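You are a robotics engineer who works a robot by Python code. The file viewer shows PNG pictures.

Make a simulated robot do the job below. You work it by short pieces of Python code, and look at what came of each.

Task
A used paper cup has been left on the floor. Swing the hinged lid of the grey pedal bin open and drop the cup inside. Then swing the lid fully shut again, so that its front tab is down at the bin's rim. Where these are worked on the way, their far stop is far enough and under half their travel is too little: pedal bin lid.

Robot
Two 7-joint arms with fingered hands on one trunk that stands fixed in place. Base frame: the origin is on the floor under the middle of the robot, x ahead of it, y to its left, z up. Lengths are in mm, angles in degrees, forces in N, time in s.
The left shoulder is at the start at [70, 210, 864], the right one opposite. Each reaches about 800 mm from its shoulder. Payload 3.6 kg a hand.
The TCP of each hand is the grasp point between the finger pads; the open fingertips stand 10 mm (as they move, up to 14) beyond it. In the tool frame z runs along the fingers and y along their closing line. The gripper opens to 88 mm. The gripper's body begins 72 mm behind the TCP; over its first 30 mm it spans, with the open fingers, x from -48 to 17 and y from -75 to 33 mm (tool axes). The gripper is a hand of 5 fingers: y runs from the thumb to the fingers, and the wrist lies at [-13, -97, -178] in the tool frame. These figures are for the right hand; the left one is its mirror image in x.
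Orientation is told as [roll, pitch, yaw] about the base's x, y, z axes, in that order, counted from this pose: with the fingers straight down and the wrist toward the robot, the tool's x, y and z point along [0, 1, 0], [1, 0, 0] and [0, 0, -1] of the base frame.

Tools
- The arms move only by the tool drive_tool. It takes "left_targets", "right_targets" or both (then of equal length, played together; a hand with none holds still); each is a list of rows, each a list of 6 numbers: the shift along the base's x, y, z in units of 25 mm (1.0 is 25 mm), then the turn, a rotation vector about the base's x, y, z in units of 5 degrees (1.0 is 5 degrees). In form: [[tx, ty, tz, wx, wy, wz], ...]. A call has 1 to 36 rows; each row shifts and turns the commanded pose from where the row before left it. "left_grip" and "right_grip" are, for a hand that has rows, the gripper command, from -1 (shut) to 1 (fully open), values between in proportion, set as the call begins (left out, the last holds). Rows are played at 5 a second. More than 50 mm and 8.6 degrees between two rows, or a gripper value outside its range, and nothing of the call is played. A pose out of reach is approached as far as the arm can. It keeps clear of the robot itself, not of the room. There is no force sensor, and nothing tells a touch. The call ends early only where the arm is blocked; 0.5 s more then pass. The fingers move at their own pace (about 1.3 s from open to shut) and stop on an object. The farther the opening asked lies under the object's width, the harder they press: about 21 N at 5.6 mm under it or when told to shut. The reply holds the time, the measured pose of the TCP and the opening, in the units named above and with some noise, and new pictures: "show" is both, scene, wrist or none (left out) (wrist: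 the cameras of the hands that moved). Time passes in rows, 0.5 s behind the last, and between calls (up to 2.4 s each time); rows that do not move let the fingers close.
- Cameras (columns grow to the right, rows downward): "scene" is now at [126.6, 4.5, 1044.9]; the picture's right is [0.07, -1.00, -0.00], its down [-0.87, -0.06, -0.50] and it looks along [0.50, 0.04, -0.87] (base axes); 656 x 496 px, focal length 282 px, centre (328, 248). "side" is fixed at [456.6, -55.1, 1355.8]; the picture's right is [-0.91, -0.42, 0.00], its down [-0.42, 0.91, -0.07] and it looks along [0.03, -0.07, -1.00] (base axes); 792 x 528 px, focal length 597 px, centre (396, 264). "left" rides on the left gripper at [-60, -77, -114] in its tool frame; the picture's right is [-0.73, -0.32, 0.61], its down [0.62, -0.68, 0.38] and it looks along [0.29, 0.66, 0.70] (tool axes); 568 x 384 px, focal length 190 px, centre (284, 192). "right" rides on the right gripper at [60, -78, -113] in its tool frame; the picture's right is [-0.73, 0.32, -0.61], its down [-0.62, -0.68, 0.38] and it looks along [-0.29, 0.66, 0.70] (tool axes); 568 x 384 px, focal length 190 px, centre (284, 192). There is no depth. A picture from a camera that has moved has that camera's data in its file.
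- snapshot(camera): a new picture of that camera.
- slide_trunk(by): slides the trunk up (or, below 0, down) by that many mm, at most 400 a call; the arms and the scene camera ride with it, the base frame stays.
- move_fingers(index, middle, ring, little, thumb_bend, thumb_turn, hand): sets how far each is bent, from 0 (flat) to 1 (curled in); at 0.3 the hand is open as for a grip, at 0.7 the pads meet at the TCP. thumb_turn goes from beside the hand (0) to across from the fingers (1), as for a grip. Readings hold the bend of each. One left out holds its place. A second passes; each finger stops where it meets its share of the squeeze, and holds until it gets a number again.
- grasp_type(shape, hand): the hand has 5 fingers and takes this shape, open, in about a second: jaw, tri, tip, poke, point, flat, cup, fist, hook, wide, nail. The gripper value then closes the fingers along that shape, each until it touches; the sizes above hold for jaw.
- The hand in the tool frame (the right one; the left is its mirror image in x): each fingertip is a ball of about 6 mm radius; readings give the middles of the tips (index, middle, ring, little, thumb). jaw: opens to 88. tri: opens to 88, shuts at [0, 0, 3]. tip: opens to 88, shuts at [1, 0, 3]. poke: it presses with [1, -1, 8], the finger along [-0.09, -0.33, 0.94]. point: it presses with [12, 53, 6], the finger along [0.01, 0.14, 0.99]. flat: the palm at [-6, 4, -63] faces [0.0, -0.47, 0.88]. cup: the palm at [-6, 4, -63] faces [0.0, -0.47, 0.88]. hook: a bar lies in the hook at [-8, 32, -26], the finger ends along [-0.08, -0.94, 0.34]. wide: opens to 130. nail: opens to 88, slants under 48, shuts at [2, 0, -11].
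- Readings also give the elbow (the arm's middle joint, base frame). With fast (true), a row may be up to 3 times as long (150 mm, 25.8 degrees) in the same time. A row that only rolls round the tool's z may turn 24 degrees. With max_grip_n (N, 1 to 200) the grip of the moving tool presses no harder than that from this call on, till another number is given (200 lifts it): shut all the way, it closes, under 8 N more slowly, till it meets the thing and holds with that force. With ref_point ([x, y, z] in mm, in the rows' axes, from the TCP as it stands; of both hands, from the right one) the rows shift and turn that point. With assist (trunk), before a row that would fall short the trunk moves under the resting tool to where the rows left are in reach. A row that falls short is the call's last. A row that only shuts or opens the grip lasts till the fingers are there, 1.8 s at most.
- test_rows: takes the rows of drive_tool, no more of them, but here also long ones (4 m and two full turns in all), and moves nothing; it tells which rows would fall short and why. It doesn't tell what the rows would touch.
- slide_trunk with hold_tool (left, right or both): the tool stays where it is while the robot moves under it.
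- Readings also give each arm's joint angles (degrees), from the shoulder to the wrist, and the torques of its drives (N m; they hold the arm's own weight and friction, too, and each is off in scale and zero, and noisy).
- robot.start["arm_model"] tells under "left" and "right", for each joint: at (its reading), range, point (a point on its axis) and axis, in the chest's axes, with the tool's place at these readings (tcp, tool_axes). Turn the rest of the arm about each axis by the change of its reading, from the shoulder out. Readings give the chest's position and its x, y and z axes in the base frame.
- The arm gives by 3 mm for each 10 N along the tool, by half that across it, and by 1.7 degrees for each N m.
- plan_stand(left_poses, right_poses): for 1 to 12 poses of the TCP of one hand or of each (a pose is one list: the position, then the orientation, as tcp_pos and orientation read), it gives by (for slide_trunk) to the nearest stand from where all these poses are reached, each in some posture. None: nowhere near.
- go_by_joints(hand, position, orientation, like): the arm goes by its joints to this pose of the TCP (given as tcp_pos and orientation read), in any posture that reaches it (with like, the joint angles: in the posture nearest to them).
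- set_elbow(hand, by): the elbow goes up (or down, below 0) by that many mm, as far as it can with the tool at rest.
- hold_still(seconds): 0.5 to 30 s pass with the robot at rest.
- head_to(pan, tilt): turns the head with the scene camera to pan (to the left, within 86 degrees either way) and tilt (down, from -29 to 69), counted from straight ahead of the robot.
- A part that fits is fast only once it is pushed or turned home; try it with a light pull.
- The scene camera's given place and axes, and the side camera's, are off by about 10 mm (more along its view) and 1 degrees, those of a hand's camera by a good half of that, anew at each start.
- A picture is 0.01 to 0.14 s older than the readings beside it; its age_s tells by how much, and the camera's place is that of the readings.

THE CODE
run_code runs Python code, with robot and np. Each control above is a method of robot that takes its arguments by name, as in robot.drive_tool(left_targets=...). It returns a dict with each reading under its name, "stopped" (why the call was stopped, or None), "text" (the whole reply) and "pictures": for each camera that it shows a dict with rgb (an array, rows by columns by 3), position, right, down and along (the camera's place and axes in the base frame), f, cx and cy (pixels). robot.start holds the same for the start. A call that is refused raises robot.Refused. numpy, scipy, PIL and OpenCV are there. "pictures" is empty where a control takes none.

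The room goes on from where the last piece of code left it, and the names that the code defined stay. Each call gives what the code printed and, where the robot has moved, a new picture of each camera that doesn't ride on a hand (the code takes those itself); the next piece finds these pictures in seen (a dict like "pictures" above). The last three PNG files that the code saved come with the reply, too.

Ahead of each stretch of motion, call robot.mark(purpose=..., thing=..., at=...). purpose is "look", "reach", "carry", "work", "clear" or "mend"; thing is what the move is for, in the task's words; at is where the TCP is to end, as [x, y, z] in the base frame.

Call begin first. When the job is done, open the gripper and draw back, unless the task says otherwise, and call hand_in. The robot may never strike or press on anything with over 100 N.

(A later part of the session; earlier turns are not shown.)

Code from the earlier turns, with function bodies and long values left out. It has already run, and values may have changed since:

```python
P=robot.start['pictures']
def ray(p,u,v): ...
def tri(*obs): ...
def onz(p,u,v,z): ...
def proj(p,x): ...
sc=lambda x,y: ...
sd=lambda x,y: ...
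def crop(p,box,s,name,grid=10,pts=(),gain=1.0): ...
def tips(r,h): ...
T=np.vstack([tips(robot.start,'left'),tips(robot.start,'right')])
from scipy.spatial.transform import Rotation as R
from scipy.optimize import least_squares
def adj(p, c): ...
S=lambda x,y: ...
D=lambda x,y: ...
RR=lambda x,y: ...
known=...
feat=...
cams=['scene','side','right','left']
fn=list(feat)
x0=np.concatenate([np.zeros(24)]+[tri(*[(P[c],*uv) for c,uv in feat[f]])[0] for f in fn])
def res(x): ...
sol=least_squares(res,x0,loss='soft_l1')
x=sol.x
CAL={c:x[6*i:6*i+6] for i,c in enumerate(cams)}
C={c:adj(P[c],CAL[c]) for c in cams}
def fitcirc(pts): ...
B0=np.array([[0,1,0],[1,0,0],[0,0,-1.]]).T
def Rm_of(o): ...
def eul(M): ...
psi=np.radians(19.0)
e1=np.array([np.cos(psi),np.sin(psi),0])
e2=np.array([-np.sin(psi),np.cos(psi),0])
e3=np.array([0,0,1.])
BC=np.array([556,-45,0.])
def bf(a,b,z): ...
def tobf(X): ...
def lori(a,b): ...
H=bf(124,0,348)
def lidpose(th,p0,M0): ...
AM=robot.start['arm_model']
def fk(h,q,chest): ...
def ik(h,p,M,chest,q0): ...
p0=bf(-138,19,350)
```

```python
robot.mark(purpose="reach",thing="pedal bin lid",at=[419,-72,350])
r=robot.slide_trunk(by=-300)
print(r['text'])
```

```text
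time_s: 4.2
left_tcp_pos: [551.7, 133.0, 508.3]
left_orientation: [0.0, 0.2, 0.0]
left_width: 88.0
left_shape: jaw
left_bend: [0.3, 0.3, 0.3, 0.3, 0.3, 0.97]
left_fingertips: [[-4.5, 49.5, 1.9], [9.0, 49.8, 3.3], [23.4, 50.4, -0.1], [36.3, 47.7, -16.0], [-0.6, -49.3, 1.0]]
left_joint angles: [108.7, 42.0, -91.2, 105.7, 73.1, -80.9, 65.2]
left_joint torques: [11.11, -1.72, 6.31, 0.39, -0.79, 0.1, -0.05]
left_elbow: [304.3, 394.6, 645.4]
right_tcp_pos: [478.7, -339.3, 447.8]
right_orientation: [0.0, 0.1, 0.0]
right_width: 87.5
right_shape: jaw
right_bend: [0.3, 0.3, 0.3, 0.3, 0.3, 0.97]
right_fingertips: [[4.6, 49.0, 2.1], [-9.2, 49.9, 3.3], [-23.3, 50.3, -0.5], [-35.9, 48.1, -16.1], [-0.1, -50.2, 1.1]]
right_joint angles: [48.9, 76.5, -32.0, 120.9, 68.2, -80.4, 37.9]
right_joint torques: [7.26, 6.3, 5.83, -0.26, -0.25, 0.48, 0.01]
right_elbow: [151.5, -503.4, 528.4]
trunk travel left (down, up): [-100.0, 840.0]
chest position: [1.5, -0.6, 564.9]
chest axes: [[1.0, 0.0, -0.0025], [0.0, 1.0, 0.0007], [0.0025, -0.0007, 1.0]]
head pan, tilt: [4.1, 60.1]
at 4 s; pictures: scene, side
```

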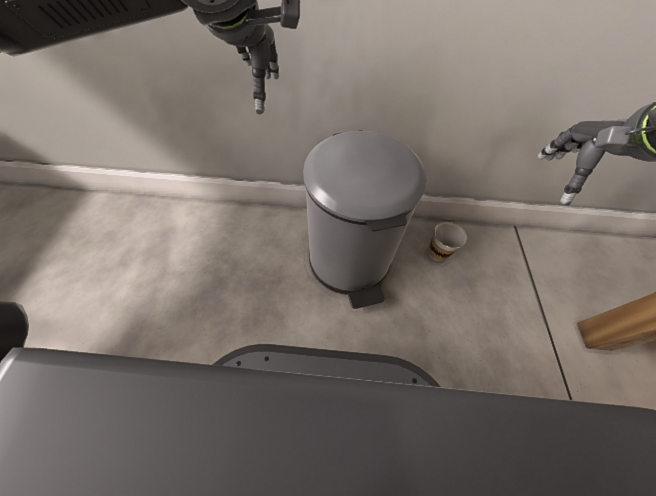

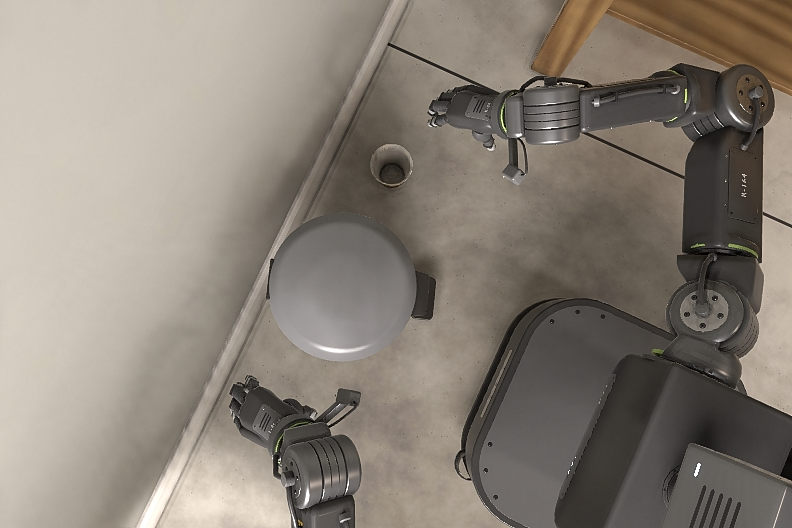

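```python
r1=r
P1=dict(seen)
for c in ('left','right'):
    s=robot.snapshot(camera=c);P1[c]=s['pictures'][c]
C1={c:adj(P1[c],CAL[c]) for c in cams}
T1=np.vstack([tips(r,'left'),tips(r,'right')])
model=[bf(-145.5,35,350),bf(-145.5,-35,350),bf(125.5,34,351),bf(125.5,-34,351)]+[bf(125*np.cos(t),125*np.sin(t),345) for t in np.radians(np.arange(0,360,15))]
crop(C1['scene'],(290,115,480,320),6,'a.png',pts=[proj(C1['scene'],m) for m in model],gain=1.3)
crop(C1['right'],(0,0,300,384),3,'b.png',pts=[proj(C1['right'],m) for m in model],gain=1.3)
crop(C1['left'],(268,0,568,384),3,'c.png',pts=[proj(C1['left'],m) for m in model],gain=1.3)
print('base bolts',tri((C1['scene'],266.5,358.5),(C1['side'],490,444)),tri((C1['scene'],238.5,363),(C1['side'],486,470)),tri((C1['scene'],415,381),(C1['side'],552,321)))
```

```text
base bolts (array([199.3, 105.7, 244.5]), [0.4, 0.4]) (array([187.7, 150.9, 247.3]), [0.5, 0.5]) (array([ 185.5, -147.9,  246.2]), [0.8, 0.8])
at 4 s; pictures: a.png, b.png, c.png
```

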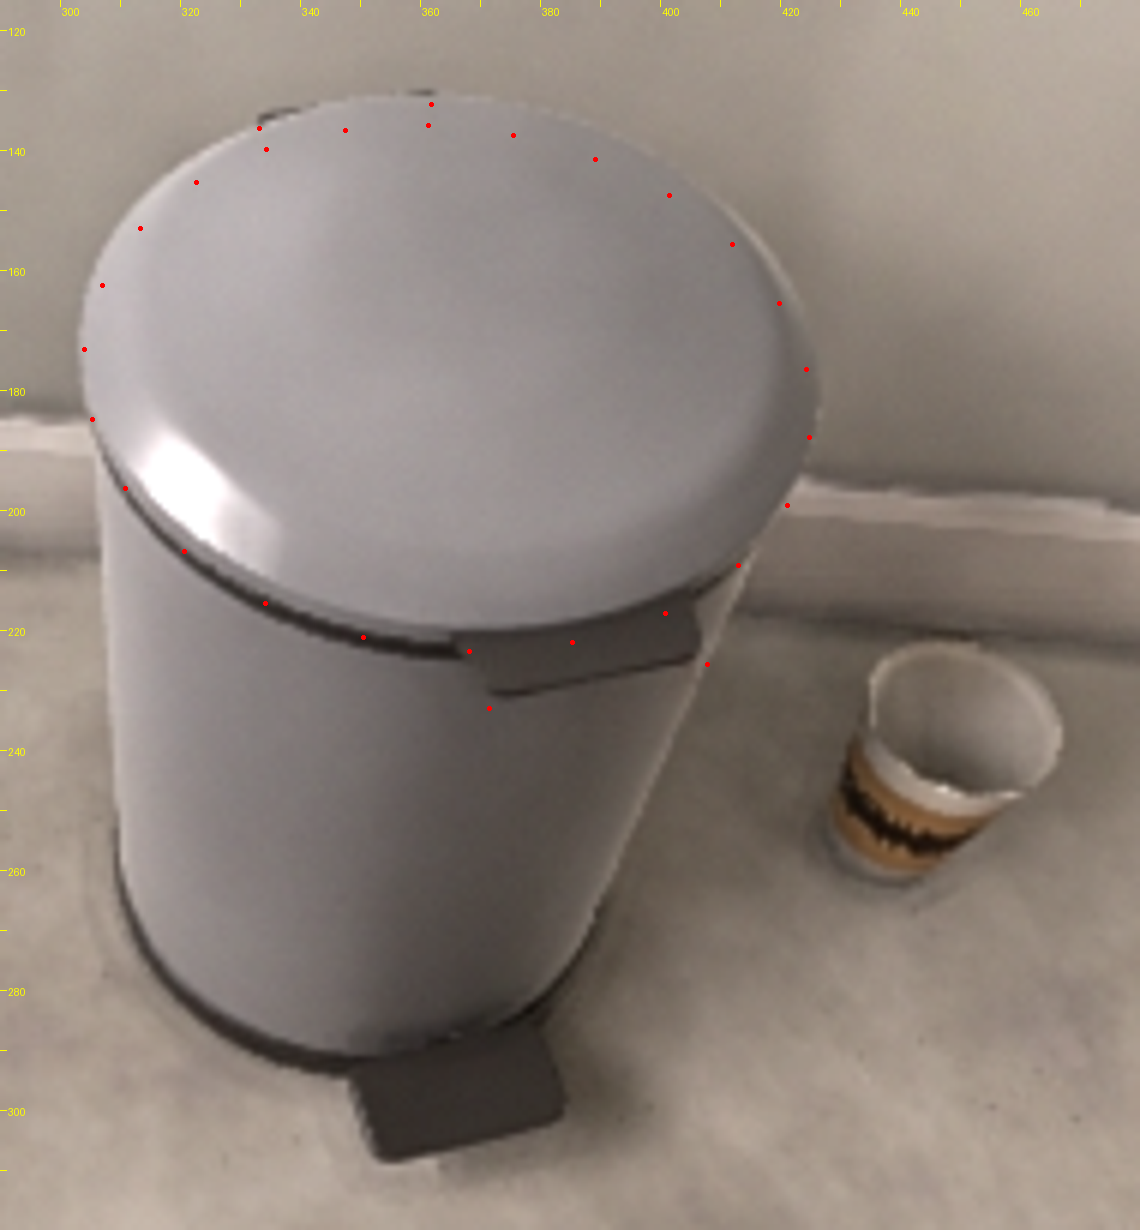

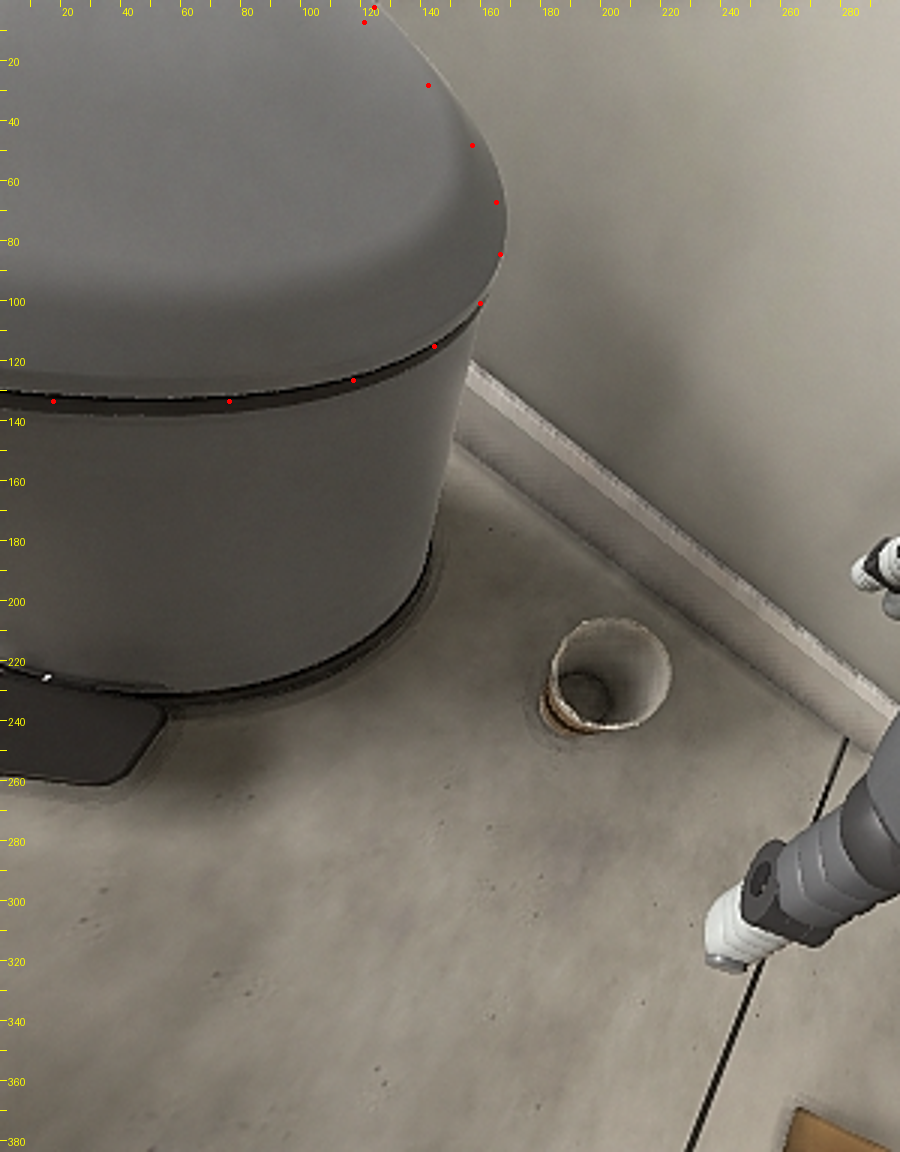

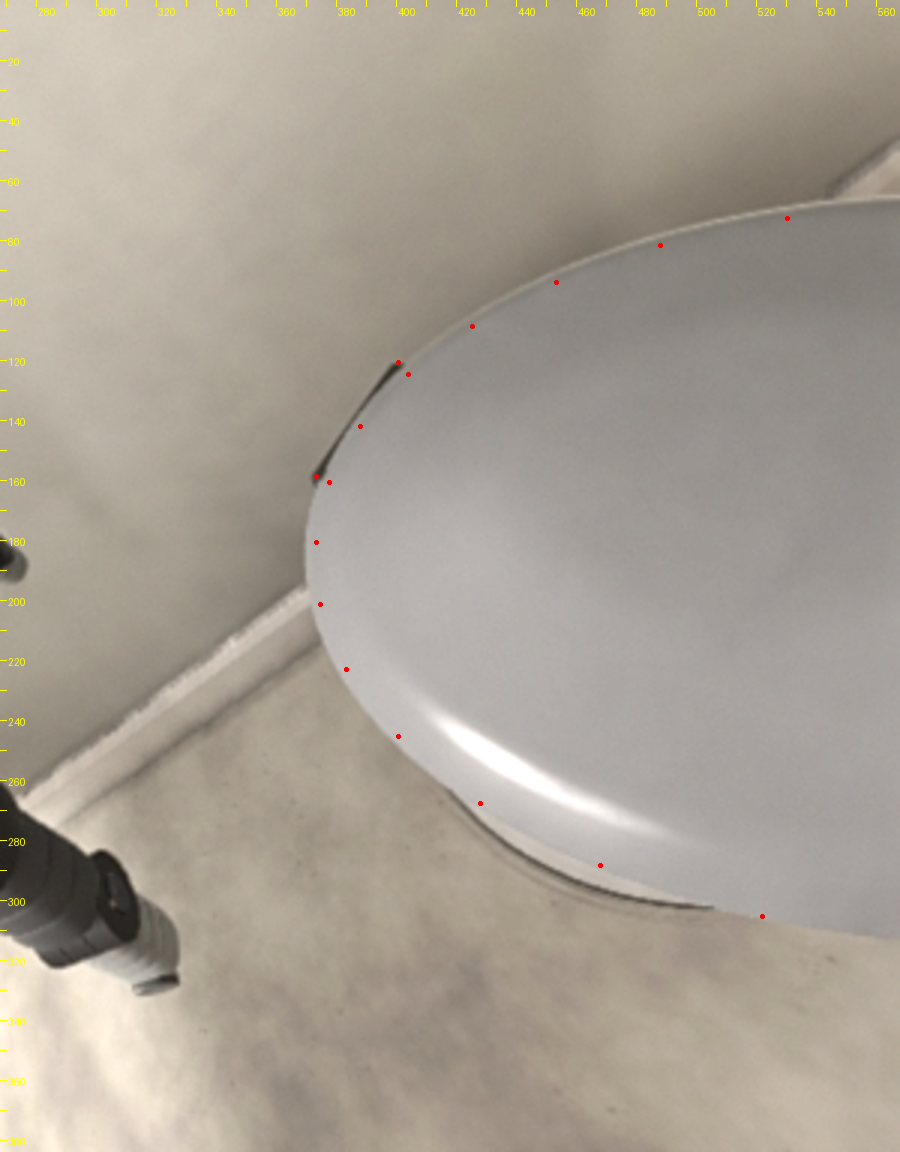

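```python
S1=lambda x,y:(290+x/6,115+y/6)
obs={f:[(P[c],c,uv) for c,uv in feat[f]] for f in fn}
obs['tabL'].append((P1['scene'],'scene',S1(490,698)))
obs['tabR'].append((P1['scene'],'scene',S1(703,658)))
obs['pedL'].append((P1['scene'],'scene',S1(378,1166)))
obs['pedR']+= [(P1['scene'],'scene',S1(572,1117)),(P1['right'],'right',(39,262.5))]
obs['hinL']+= [(P1['scene'],'scene',S1(258,117)),(P1['left'],'left',(268+314/3,484/3))]
obs['hinR']+= [(P1['scene'],'scene',S1(435,91)),(P1['left'],'left',(268+399/3,362/3))]
obs['cup']+= [(P1['scene'],'scene',S1(965,720)),(P1['right'],'right',(611/3,674/3))]
obs['seam']+= [(P1['scene'],'scene',(515,226)),(P1['right'],'right',(847/3,738/3))]
kn=[(P[c],c,X,uv,s) for c,X,uv,s in known]
kn+=[(P1['side'],'side',T1[5],(430.5,124),2),(P1['side'],'side',T1[9],(490.5,146.5),2)]
def res2(x):
    cal={c:x[6*i:6*i+6] for i,c in enumerate(cams)};r=[];cache={}
    def A(p,c):
        if id(p) not in cache: cache[id(p)]=adj(p,cal[c])
        return cache[id(p)]
    for i,c in enumerate(cams):
        s=1 if i<2 else .6
        r+=list(x[6*i:6*i+6]/(np.array([8,8,14,1,1,1])*s))
    for p,c,X,uv,s in kn: r+=list((proj(A(p,c),X)-uv)/s)
    for j,f in enumerate(fn):
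        X=x[24+3*j:27+3*j]
        for p,c,uv in obs[f]: r+=list((proj(A(p,c),X)-uv)/(0.7 if f!='leg' else 3))
        if f=='seam': r.append(X[2]/2)
    return np.array(r)
x=least_squares(res2,x,loss='soft_l1').x
print(x[:24].reshape(4,6))
for j,f in enumerate(fn):print(f,x[24+3*j:27+3*j],tobf(x[24+3*j:27+3*j]))
print(np.abs(res2(x)).max())
CAL={c:x[6*i:6*i+6] for i,c in enumerate(cams)}

from scipy.spatial.transform import Slerp
from scipy.interpolate import PchipInterpolator
def rows_from(poses):
    out=[]
    for (p,M),(q,N) in zip(poses[:-1],poses[1:]):
        out.append([float(v) for v in np.r_[(q-p)/25,np.degrees(R.from_matrix(N@M.T).as_rotvec())/5]])
    return out
def smooth(way,n,ts=None):
    ps=np.array([w[0] for w in way],float);Rs=R.from_matrix([w[1] for w in way])
    if ts is None:
        d=[max(np.linalg.norm(ps[i+1]-ps[i])/40,np.degrees((Rs[i+1]*Rs[i].inv()).magnitude())/7) for i in range(len(way)-1)]
        ts=np.r_[0,np.cumsum(d)]/sum(d)
    u=np.linspace(0,1,n+1);u=0.6*u+0.4*(3*u**2-2*u**3);u=np.clip(u,0,1);ts=np.array(ts,float);ts[-1]=1
    pp=PchipInterpolator(ts,ps)(u);rr=Slerp(ts,Rs)(u).as_matrix()
    return list(zip(pp,rr))
def cur(r,h): return np.array(r[h+'_tcp_pos'],float),Rm_of(r[h+'_orientation'])
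def mid(M,N,t): return Slerp([0,1],R.from_matrix([M,N]))(t).as_matrix()
HL=np.array([[-5,56,9],[36,55,-10],[0,-57,8],[48,33,-72],[48,-75,-72],[-17,-75,-72],[-17,33,-72],[-60,-77,-114],[-80,-77,-114],[13,-97,-178]],float)
def clear_bin(p,M,pts=HL):
    W=p+pts@M.T;rad=np.hypot(W[:,0]-BC[0],W[:,1]-BC[1])-127;up=W[:,2]-390
    return np.maximum(rad,up).min().round()
Mg=lori(28,12);pg=bf(-137,19,354)
ppre=pg-Mg[:,2]*65
pl,Ml=cur(r1,'left')
way=[(pl,Ml),(np.array([455,85,440.]),mid(Ml,Mg,.6)),(ppre,Mg)]
pathL=smooth(way,20);rowsL=rows_from(pathL)
print(ppre,eul(Mg),np.abs(np.array(rowsL)).max(0),[clear_bin(*w) for w in pathL])
arc=[lidpose(t,pg,Mg) for t in range(0,101,5)]
print(robot.test_rows(left_targets=rowsL)['text'])
print(robot.test_rows(left_targets=rows_from(pathL[::2]+arc))['text'])
```

```text
[[ -0.24   1.31 -19.88   1.78   0.89  -1.3 ]
 [ -1.29   1.96  -2.67  -0.21  -0.16   0.09]
 [  5.    -7.05   2.97   0.28   0.28  -0.07]
 [ -0.38  -8.06  13.06   0.15  -0.03   0.84]]
seam [ 733.11 -601.39    0.02] [ -13.68 -583.74    0.02]
tabL [405.3  -58.04 358.06] [-146.74   36.73  358.06]
tabR [ 430.83 -123.87  351.71] [-144.03  -33.82  351.71]
pedL [375.31 -59.22  38.71] [-175.48   45.38   38.71]
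pedR [ 406.16 -145.45   38.79] [-174.38  -46.2    38.79]
hinL [662.31  28.62 355.65] [124.49  34.99 355.65]
hinR [684.84 -36.85 356.83] [124.47 -34.24 356.83]
cup [ 592.98 -320.21  108.78] [ -54.64 -272.25  108.78]
leg [ 337.95 -692.4    -9.94] [-416.95 -541.14   -9.94]
2.174838751118682
[373.78 -28.28 367.51] [  0. -78. -43.] [0.44 0.63 0.38 0.35 0.89 0.43] [np.float64(109.0), np.float64(106.0), np.float64(100.0), np.float64(93.0), np.float64(85.0), np.float64(76.0), np.float64(70.0), np.float64(70.0), np.float64(70.0), np.float64(69.0), np.float64(68.0), np.float64(66.0), np.float64(65.0), np.float64(63.0), np.float64(60.0), np.float64(56.0), np.float64(54.0), np.float64(50.0), np.float64(43.0), np.float64(36.0), np.float64(35.0)]
left hand would fall short: row 11, 12, 13, 14, 15, 16 (row 11: joint 4 at its end (1 is at the shoulder); short by 16.0 mm and 5.0 degrees; another posture of the arm reaches the last pose; with assist the robot looks for a place from which the rows are in reach)
left fingertips at the last pose, as now bent (base frame): [[379.0, -40.0, 415.0], [389.0, -31.0, 416.0], [397.0, -19.0, 417.0], [394.0, 2.0, 418.0], [367.0, -22.0, 319.0]]
left hand would fall short: row 6, 7, 8, 9, 10 (row 6: joint 4 at its end (1 is at the shoulder); short by 32.0 mm and 10.0 degrees; another posture of the arm reaches the last pose; with assist the robot looks for a place from which the rows are in reach)
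left fingertips at the last pose, as now bent (base frame): [[763.0, 33.0, 595.0], [760.0, 38.0, 582.0], [756.0, 46.0, 571.0], [750.0, 65.0, 567.0], [667.0, 22.0, 617.0]]
at 4 s; pictures: scene, side
```

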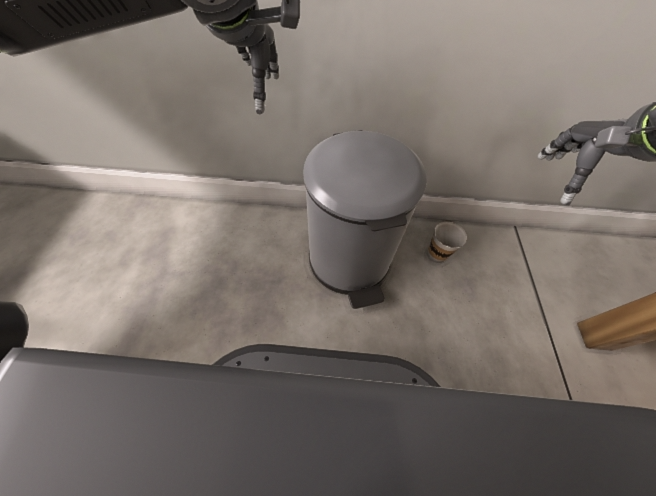

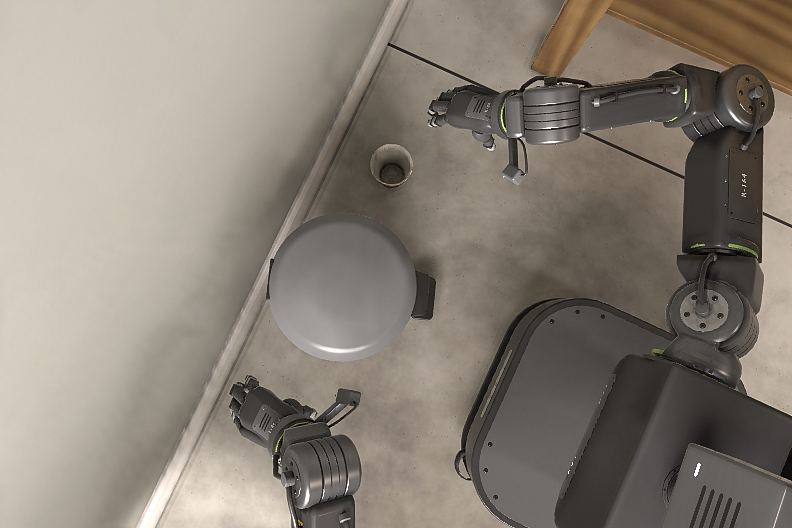

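```python
Mg=lori(25,12);ppre=pg-Mg[:,2]*65
for wp,t in (([480,70,450.],.75),([470,40,440.],.7),([490,60,450.],.8)):
    way=[(pl,Ml),(np.array(wp),mid(Ml,Mg,t)),(ppre,Mg)]
    pathL=smooth(way,20);rowsL=rows_from(pathL)
    print(wp,np.abs(np.array(rowsL)).max(0),[int(clear_bin(*w)) for w in pathL])
    print([int(np.linalg.norm(p+M@np.array([13,-97,-178])-[69,210,565])) for p,M in pathL])
    arc=[lidpose(t,pg,Mg) for t in range(0,101,7)]
    print(robot.test_rows(left_targets=rows_from(pathL+arc))['text'])
```

```text
[480, 70, 450.0] [0.72 0.67 0.57 0.4  0.95 0.49] [109, 108, 104, 100, 94, 87, 80, 71, 62, 52, 46, 41, 37, 32, 28, 26, 27, 31, 38, 41, 33]
[410, 400, 388, 375, 361, 346, 330, 315, 301, 289, 279, 274, 272, 274, 277, 280, 285, 292, 302, 314, 325]
every row is in reach
left fingertips at the last pose, as now bent (base frame): [[755.0, 30.0, 599.0], [753.0, 34.0, 586.0], [749.0, 42.0, 574.0], [743.0, 61.0, 569.0], [658.0, 19.0, 617.0]]
[470, 40, 440.0] [0.64 0.44 0.49 0.37 0.88 0.46] [109, 108, 104, 100, 94, 87, 78, 69, 59, 48, 37, 26, 22, 20, 18, 20, 24, 31, 40, 39, 33]
[410, 401, 390, 378, 364, 348, 332, 316, 301, 287, 276, 268, 265, 265, 268, 273, 281, 291, 302, 313, 325]
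every row is in reach
left fingertips at the last pose, as now bent (base frame): [[755.0, 30.0, 599.0], [752.0, 34.0, 586.0], [749.0, 42.0, 574.0], [743.0, 61.0, 569.0], [658.0, 19.0, 617.0]]
[490, 60, 450.0] [0.83 0.61 0.59 0.42 0.99 0.52] [109, 108, 104, 99, 94, 87, 79, 71, 62, 52, 42, 32, 24, 17, 12, 10, 13, 21, 32, 41, 33]
[410, 399, 388, 374, 360, 345, 331, 317, 304, 294, 288, 285, 285, 290, 295, 297, 298, 302, 308, 316, 325]
every row is in reach
left fingertips at the last pose, as now bent (base frame): [[755.0, 30.0, 599.0], [752.0, 34.0, 586.0], [749.0, 42.0, 574.0], [743.0, 61.0, 569.0], [658.0, 19.0, 617.0]]
at 4 s; pictures: scene, side
```

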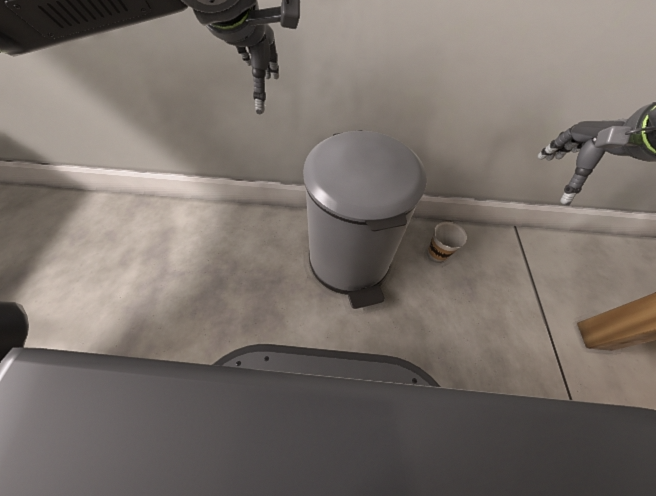

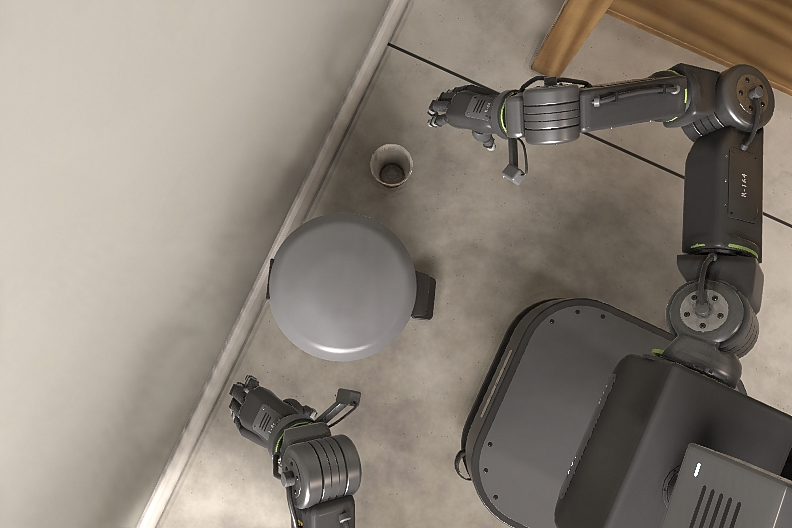

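```python
way=[(pl,Ml),(np.array([478,70,450.]),mid(Ml,Mg,.75)),(ppre,Mg)]
pathL=smooth(way,20)
robot.mark(purpose="reach",thing="pedal bin lid's front tab",at=[float(v) for v in pg.round()])
r=robot.drive_tool(left_targets=rows_from(pathL),left_grip=0.1,show="wrist")
cmdL=pathL[-1]
print(r['text']);print(ppre,eul(Mg))
r2=r;W2=r['pictures']['left']
model=[bf(-145.5,35,355),bf(-145.5,-35,355),bf(-120,35,355),bf(-120,-35,355)]+[bf(126*np.cos(t),126*np.sin(t),347) for t in np.radians(np.arange(0,360,15))]
c=adj(W2,CAL['left'])
crop(c,(150,20,568,384),3,'a.png',pts=[proj(c,m) for m in model]+[proj(c,t) for t in tips(r,'left')],gain=1.2)
```

```text
time_s: 8.9
left_tcp_pos: [376.2, -26.2, 365.9]
left_orientation: [-1.2, -78.1, -44.9]
left_width: 48.2
left_shape: jaw
left_bend: [0.48, 0.48, 0.48, 0.48, 0.5, 1.0]
left_fingertips: [[-4.8, 29.7, 4.0], [9.5, 30.2, 3.2], [23.9, 31.1, 0.1], [35.9, 32.7, -10.0], [-0.3, -30.8, 2.2]]
left_joint angles: [41.1, 44.6, -96.7, 125.7, -94.4, -54.2, 125.4]
left_joint torques: [5.8, 0.63, 3.79, 5.17, -0.75, -0.71, -0.07]
left_elbow: [222.3, 403.3, 381.2]
right_tcp_pos: [477.2, -337.9, 445.3]
right_orientation: [0.0, 0.1, 0.0]
right_width: 87.5
right_shape: jaw
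right_bend: [0.3, 0.3, 0.3, 0.3, 0.3, 0.97]
right_fingertips: [[4.6, 49.0, 2.1], [-9.2, 49.9, 3.3], [-23.3, 50.3, -0.5], [-35.9, 48.1, -16.1], [-0.1, -50.2, 1.1]]
right_joint angles: [49.0, 76.4, -32.0, 120.8, 68.2, -80.5, 37.9]
right_joint torques: [7.47, 6.21, 5.95, -0.44, -0.35, 0.42, 0.0]
right_elbow: [150.6, -504.5, 525.6]
left joints allow a turn about the tool's z of: [180.0, -90.0]
trunk travel left (down, up): [-100.0, 840.0]
chest position: [1.7, 0.4, 566.1]
chest axes: [[1.0, 0.0, -0.0019], [0.0, 1.0, 0.0008], [0.0019, -0.0008, 1.0]]
head pan, tilt: [4.1, 60.1]
[376.11 -25.9  367.51] [ -0. -78. -46.]
at 9 s; pictures: scene, side, a.png
```

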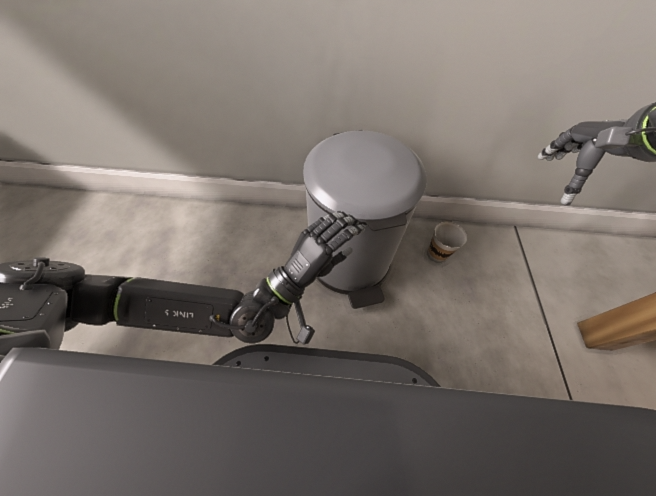

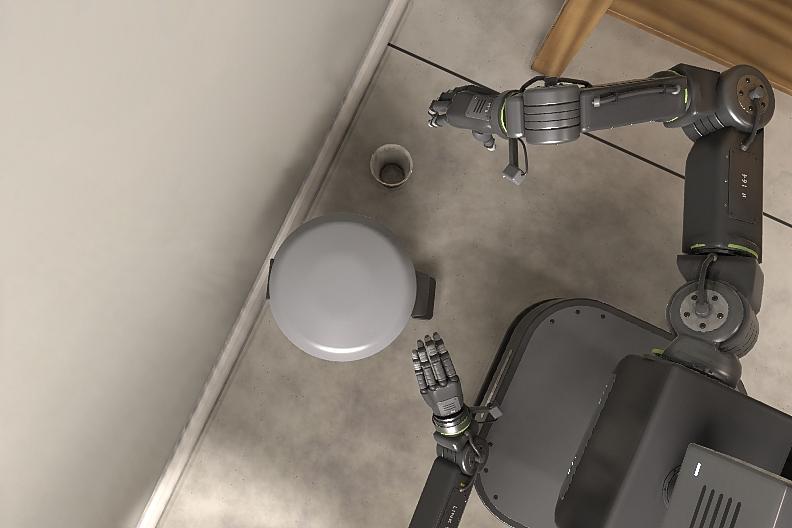

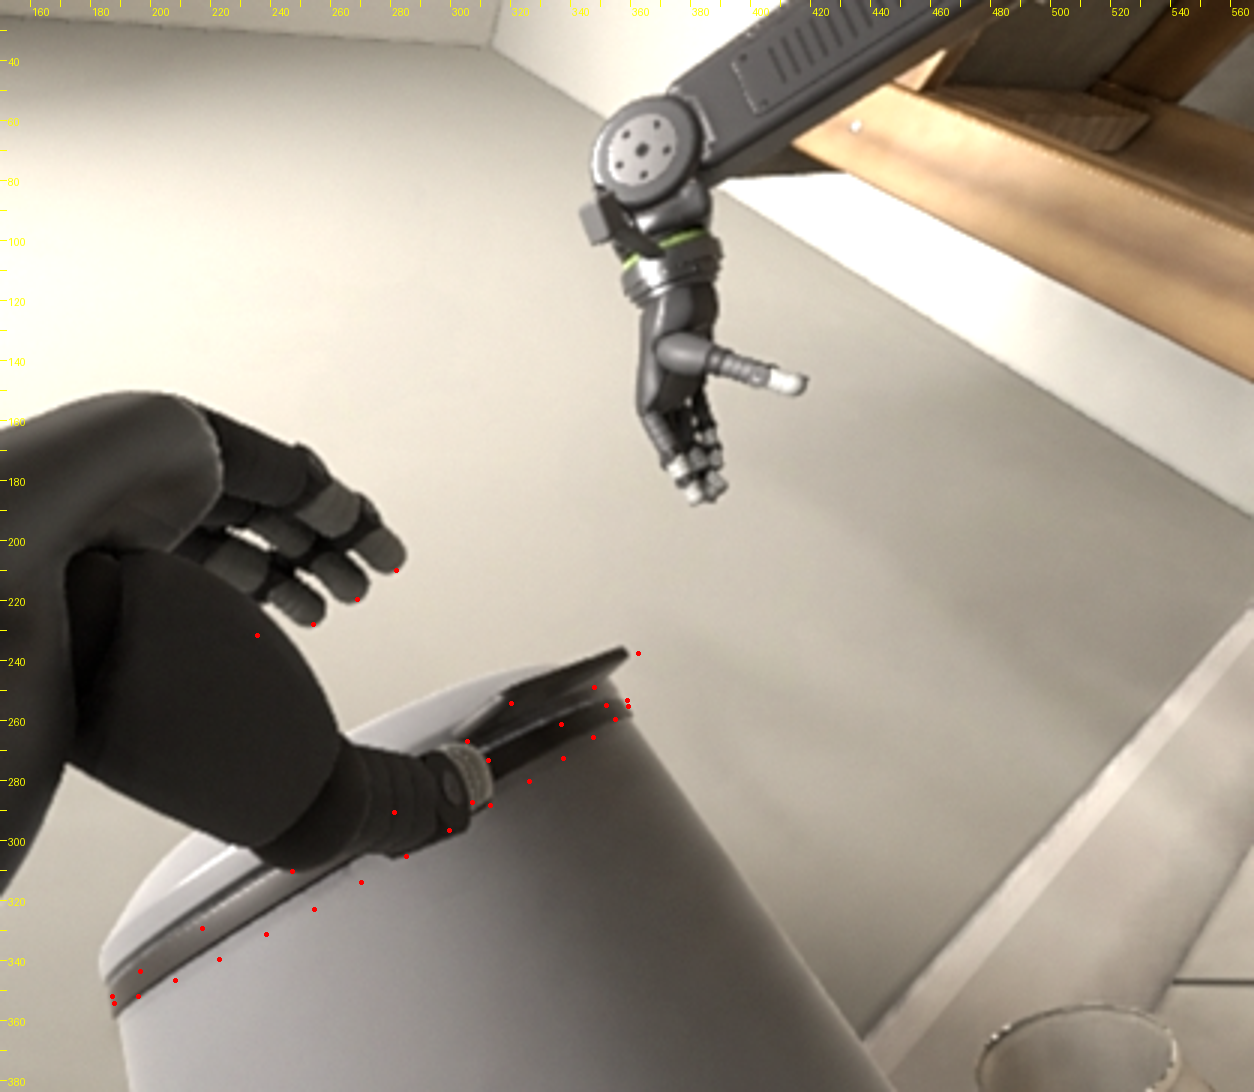

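```python
T2=np.vstack([tips(r2,'left'),tips(r2,'right')]);P2=dict(seen)
Lc=lambda x,y:(150+x/3,20+y/3)
kn+=[(W2,'left',T2[0],Lc(386,553),1.2),(W2,'left',T2[1],Lc(349,583),1.2),(W2,'left',T2[2],Lc(306,606),1.2),(W2,'left',T2[4],Lc(468,775),2.5),
     (W2,'left',T2[9],Lc(795,383),1.2),(W2,'left',T2[5],Lc(695,494),1.2)]
obs['tabL'].append((W2,'left',Lc(505,692)));obs['tabR'].append((W2,'left',Lc(630,647)))
x=least_squares(res2,x,loss='soft_l1').x
print(x[:24].reshape(4,6))
for j,f in enumerate(fn):print(f,x[24+3*j:27+3*j],tobf(x[24+3*j:27+3*j]))
print(res2(x)[24:])
CAL={c:x[6*i:6*i+6] for i,c in enumerate(cams)}
c=adj(W2,CAL['left'])
crop(c,(240,180,390,320),8,'a.png',pts=[proj(c,m) for m in model[:4]]+[proj(c,t) for t in T2],gain=2)
c=adj(P2['side'],CAL['side'])
crop(c,(390,255,480,400),7,'b.png',pts=[proj(c,m) for m in model]+[proj(c,t) for t in T2],gain=1.4)
```

```text
[[  0.28   0.81 -20.53   1.66   0.84  -1.35]
 [ -2.68   1.5   -1.78  -0.26  -0.03   0.02]
 [  4.81  -7.11   2.34   0.22   0.21  -0.13]
 [  1.2   -3.48  12.67   0.32   0.01   0.61]]
seam [ 731.46 -600.69    0.09] [ -15.02 -582.54    0.09]
tabL [405.57 -58.45 354.29] [-146.61   36.26  354.29]
tabR [ 429.43 -123.61  354.15] [-145.27  -33.12  354.15]
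pedL [373.45 -59.39  40.35] [-177.29   45.83   40.35]
pedR [ 404.47 -145.48   39.69] [-175.98  -45.67   39.69]
hinL [660.16  28.41 356.06] [122.38  35.5  356.06]
hinR [683.14 -36.54 355.66] [122.97 -33.4  355.66]
cup [ 591.28 -319.74  109.54] [ -56.09 -271.26  109.54]
leg [ 336.46 -692.05   -8.95] [-418.24 -540.32   -8.95]
[ 1.24 -0.54 -0.67 -0.51 -0.44 -0.3   0.73  0.02 -0.47 -0.27  0.29 -0.5  -0.2   0.27 -1.44 -0.2  -0.15  0.65  1.11  0.16  0.29 -0.25 -0.36  0.09
  0.47 -2.53 -0.51 -0.15 -1.34 -3.43  0.46 -0.81  0.24 -0.44  1.    0.73  0.49  0.47  0.38  0.93 -0.75  0.81  0.98  0.12  1.43  0.46 -0.44 -0.02
 -0.11 -0.2  -0.22 -0.52  0.38  0.01 -0.26  0.54  0.05 -0.68  0.12 -0.82 -1.26 -0.5   1.1   0.01 -0.35 -0.2  -0.56 -0.65 -0.23 -0.83  0.21  0.35
 -0.53  0.53  0.07 -0.5  -0.3   0.32 -1.46 -0.09 -0.14 -0.64  1.7   0.51  0.03  0.54 -0.56 -1.05  0.73  0.99 -0.51  0.22  0.1  -0.43  1.38  0.03
  0.12  0.46  1.11  0.58 -0.14 -0.01  0.78  0.13  1.1  -0.56 -3.75  0.66  0.35  0.62  0.62 -0.07  0.16  0.11 -1.08 -0.36  1.31 -1.37 -0.95  0.33
 -0.2   0.54  0.82  0.34 -0.6  -0.39  0.27  0.74  0.01 -0.24 -0.09 -0.06 -0.2  -0.08  0.26]
at 9 s; pictures: a.png, b.png
```

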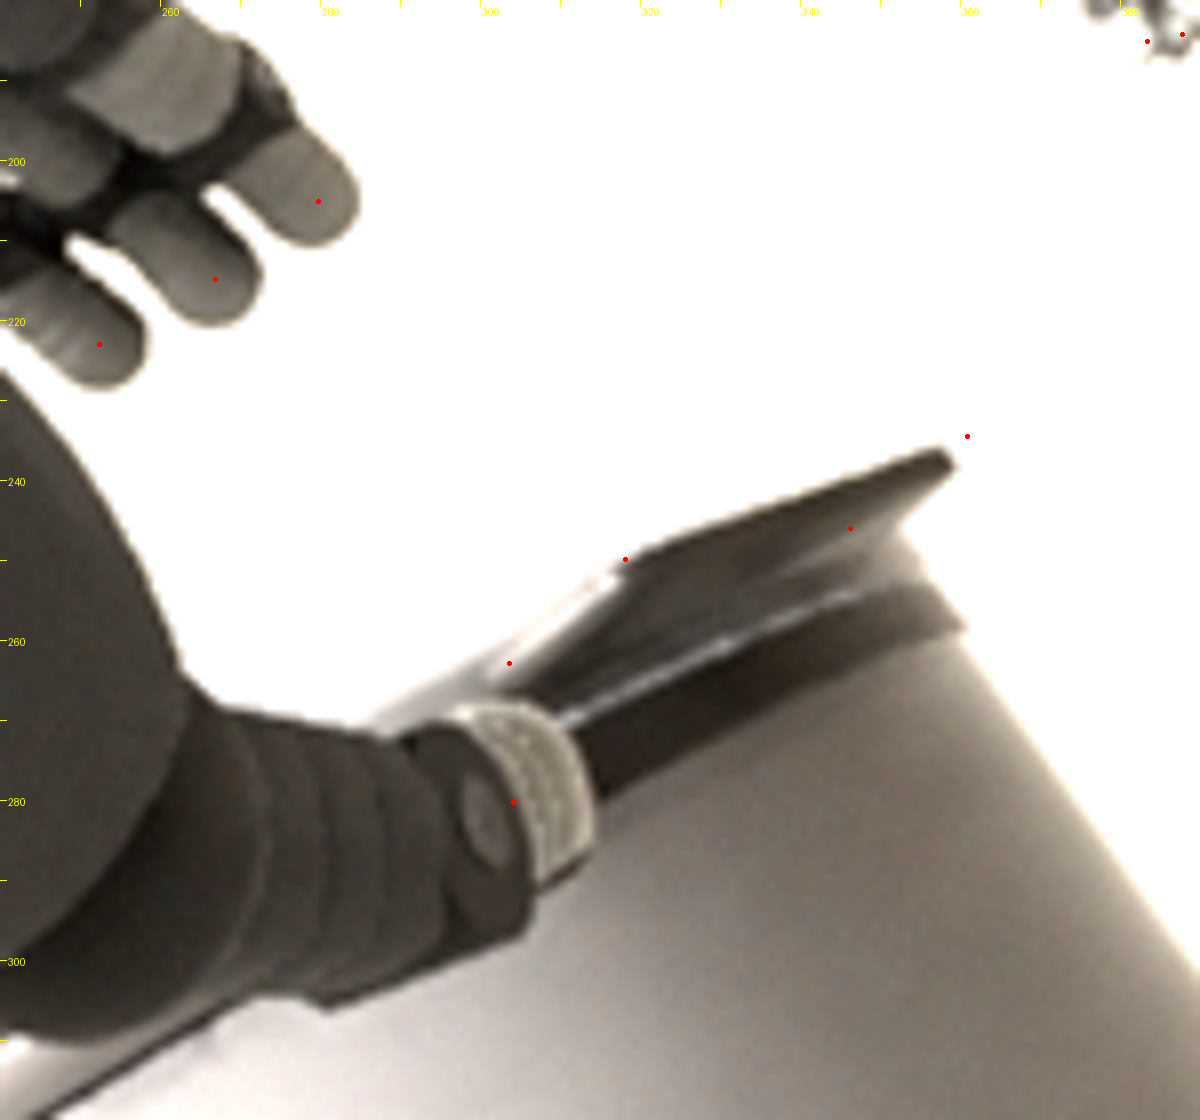

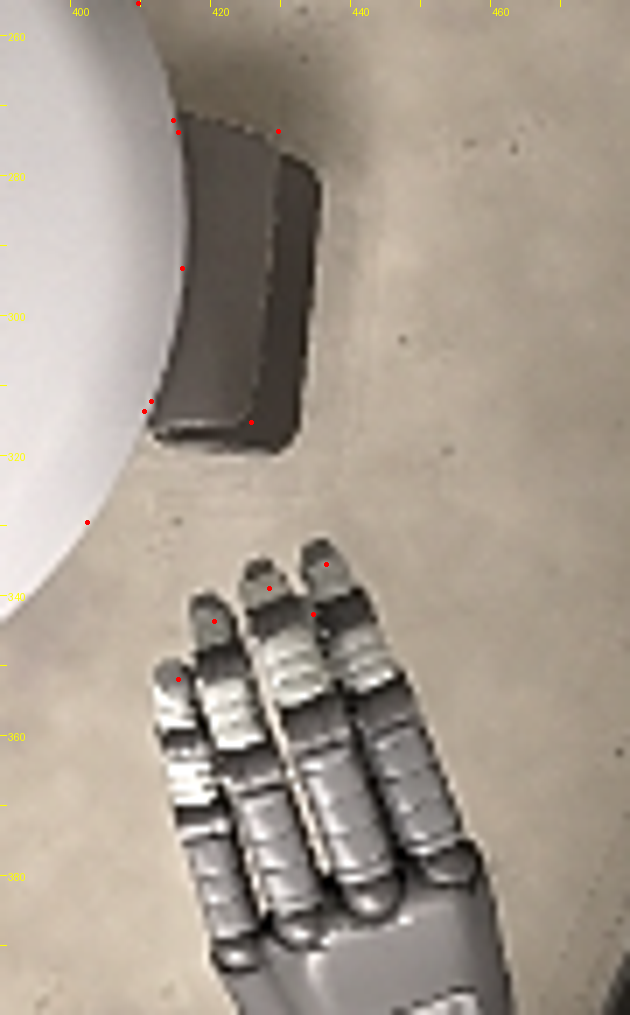

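```python
pg=bf(-136.3,21,353.5)
path=smooth([cmdL,(pg,Mg)],6)
robot.mark(purpose="reach",thing="pedal bin lid's front tab",at=[float(v) for v in pg.round()])
r=robot.drive_tool(left_targets=rows_from(path),max_grip_n=10,show="wrist")
cmdL=path[-1]
def brief(r,h):
    print('t',r['time_s'],'stopped',r['stopped'])
    for k in ('tcp_pos','orientation','width','bend','fingertips','joint angles','joint torques','elbow'):print(' ',k,r[h+'_'+k])
brief(r,'left');print(pg,[tobf(t) for t in tips(r,'left')])
c=adj(r['pictures']['left'],CAL['left'])
crop(c,(200,150,400,330),6,'a.png',pts=[proj(c,m) for m in model[:4]]+[proj(c,t) for t in tips(r,'left')],gain=1.6)
```

```text
t 10.6 stopped None
  tcp_pos [421.1, -69.9, 353.3]
  orientation [-1.2, -78.3, -45.1]
  width 48.2
  bend [0.48, 0.48, 0.48, 0.48, 0.5, 1.0]
  fingertips [[-4.8, 29.7, 4.0], [9.5, 30.2, 3.2], [23.9, 31.1, 0.1], [35.9, 32.7, -10.0], [-0.3, -30.8, 2.2]]
  joint angles [44.0, 34.3, -94.7, 114.2, -90.9, -52.6, 127.5]
  joint torques [7.48, -0.97, 4.49, 4.58, -0.74, -0.65, -0.03]
  elbow [256.2, 359.8, 369.4]
[420.29 -69.52 353.5 ] [array([-135.75,    9.39,  381.59]), array([-123.04,   15.99,  382.18]), array([-111.15,   24.61,  383.63]), array([-104.24,   38.32,  387.2 ]), array([-137.76,   23.91,  322.7 ])]
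at 11 s; pictures: scene, side, a.png
```

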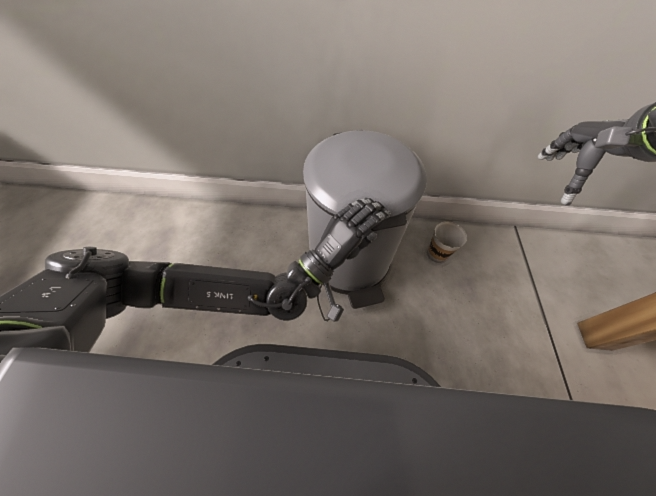

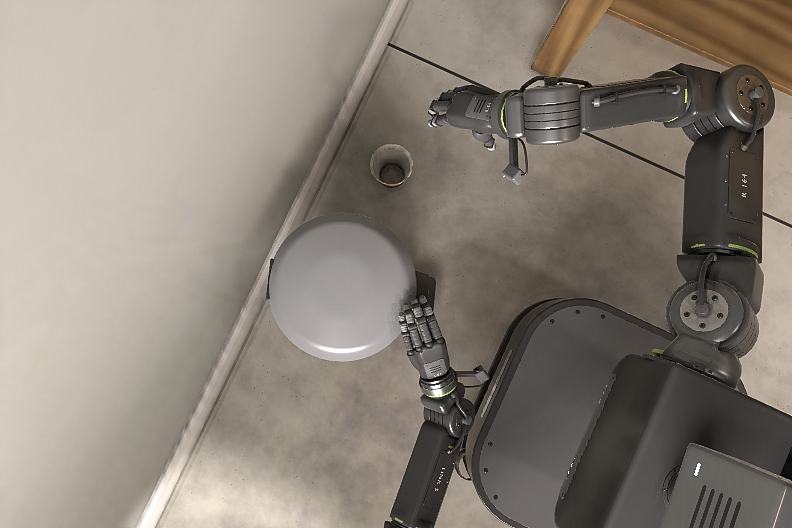

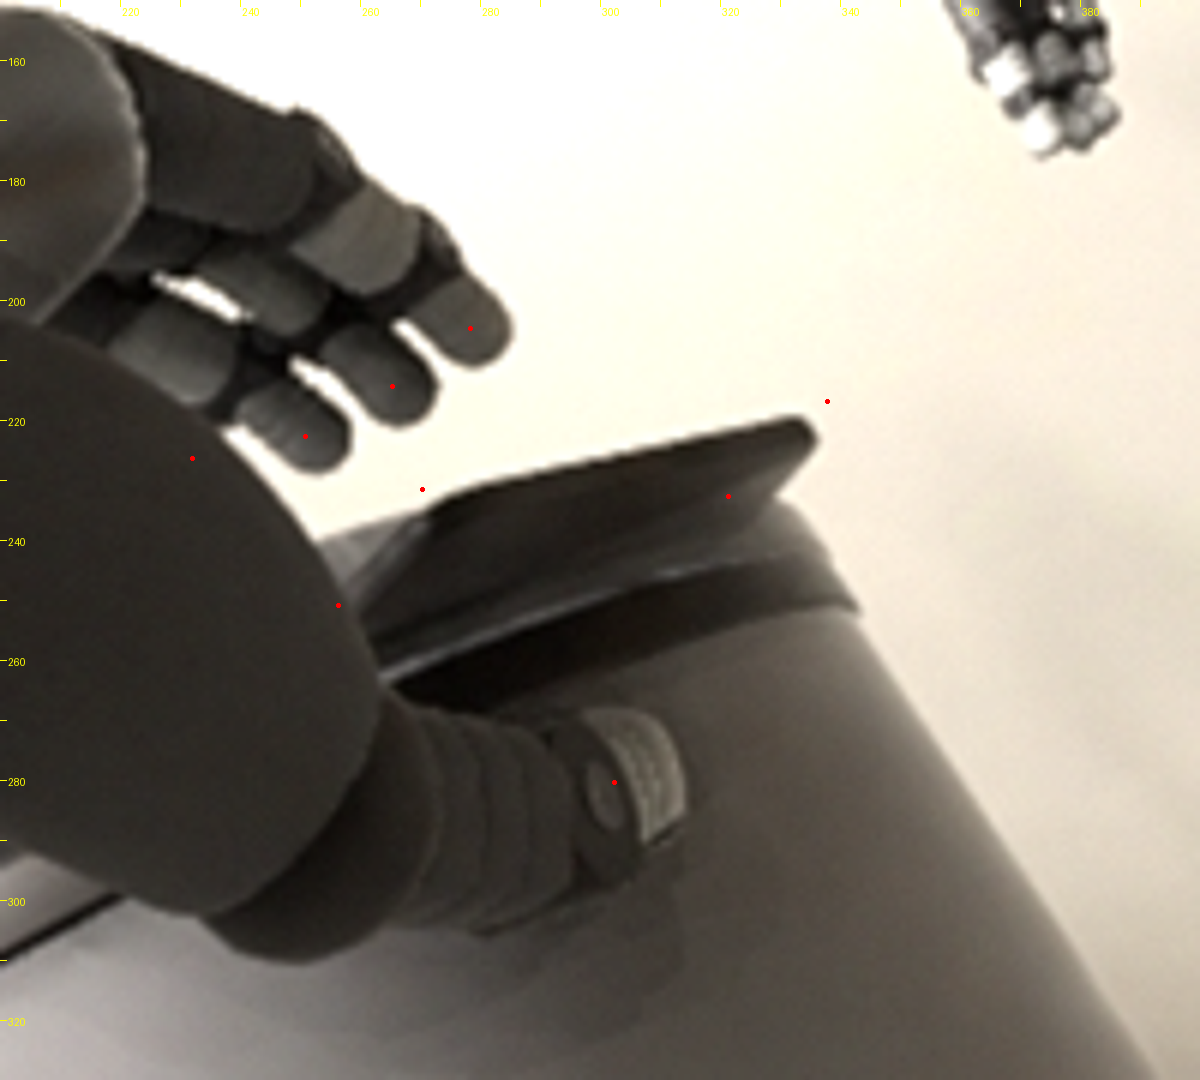

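```python
r=robot.move_fingers(hand="left",index=0.74,middle=0.72,thumb_bend=0.74)
brief(r,'left');print([tobf(t) for t in tips(r,'left')])
def wl(r,name='a.png',box=(200,150,400,330),pts=()):
    w=robot.snapshot(camera='left')['pictures']['left'];c=adj(w,CAL['left'])
    crop(c,box,5,name,pts=[proj(c,m) for m in pts]+[proj(c,t) for t in tips(r,'left')],gain=1.6);return w
W3=wl(r,pts=model[:4]);r3=r
```

```text
t 12.1 stopped None
  tcp_pos [420.8, -69.8, 353.1]
  orientation [-1.1, -78.0, -45.2]
  width 0.0
  bend [0.65, 0.61, 0.48, 0.48, 0.74, 1.0]
  fingertips [[-5.8, 11.6, 3.0], [9.3, 15.6, 3.4], [23.9, 31.1, 0.1], [35.9, 32.7, -10.0], [-1.0, -2.9, 0.7]]
  joint angles [44.0, 34.3, -94.7, 114.2, -91.0, -52.6, 127.5]
  joint torques [7.92, -1.13, 5.29, 4.69, -0.75, -0.78, -0.06]
  elbow [256.2, 359.8, 369.4]
[array([-138.9 ,   13.3 ,  363.85]), array([-124.66,   18.52,  367.62]), array([-111.34,   24.65,  383.4 ]), array([-104.42,   38.35,  387.02]), array([-136.79,   20.07,  350.12])]
at 12 s; pictures: scene, side, a.png
```

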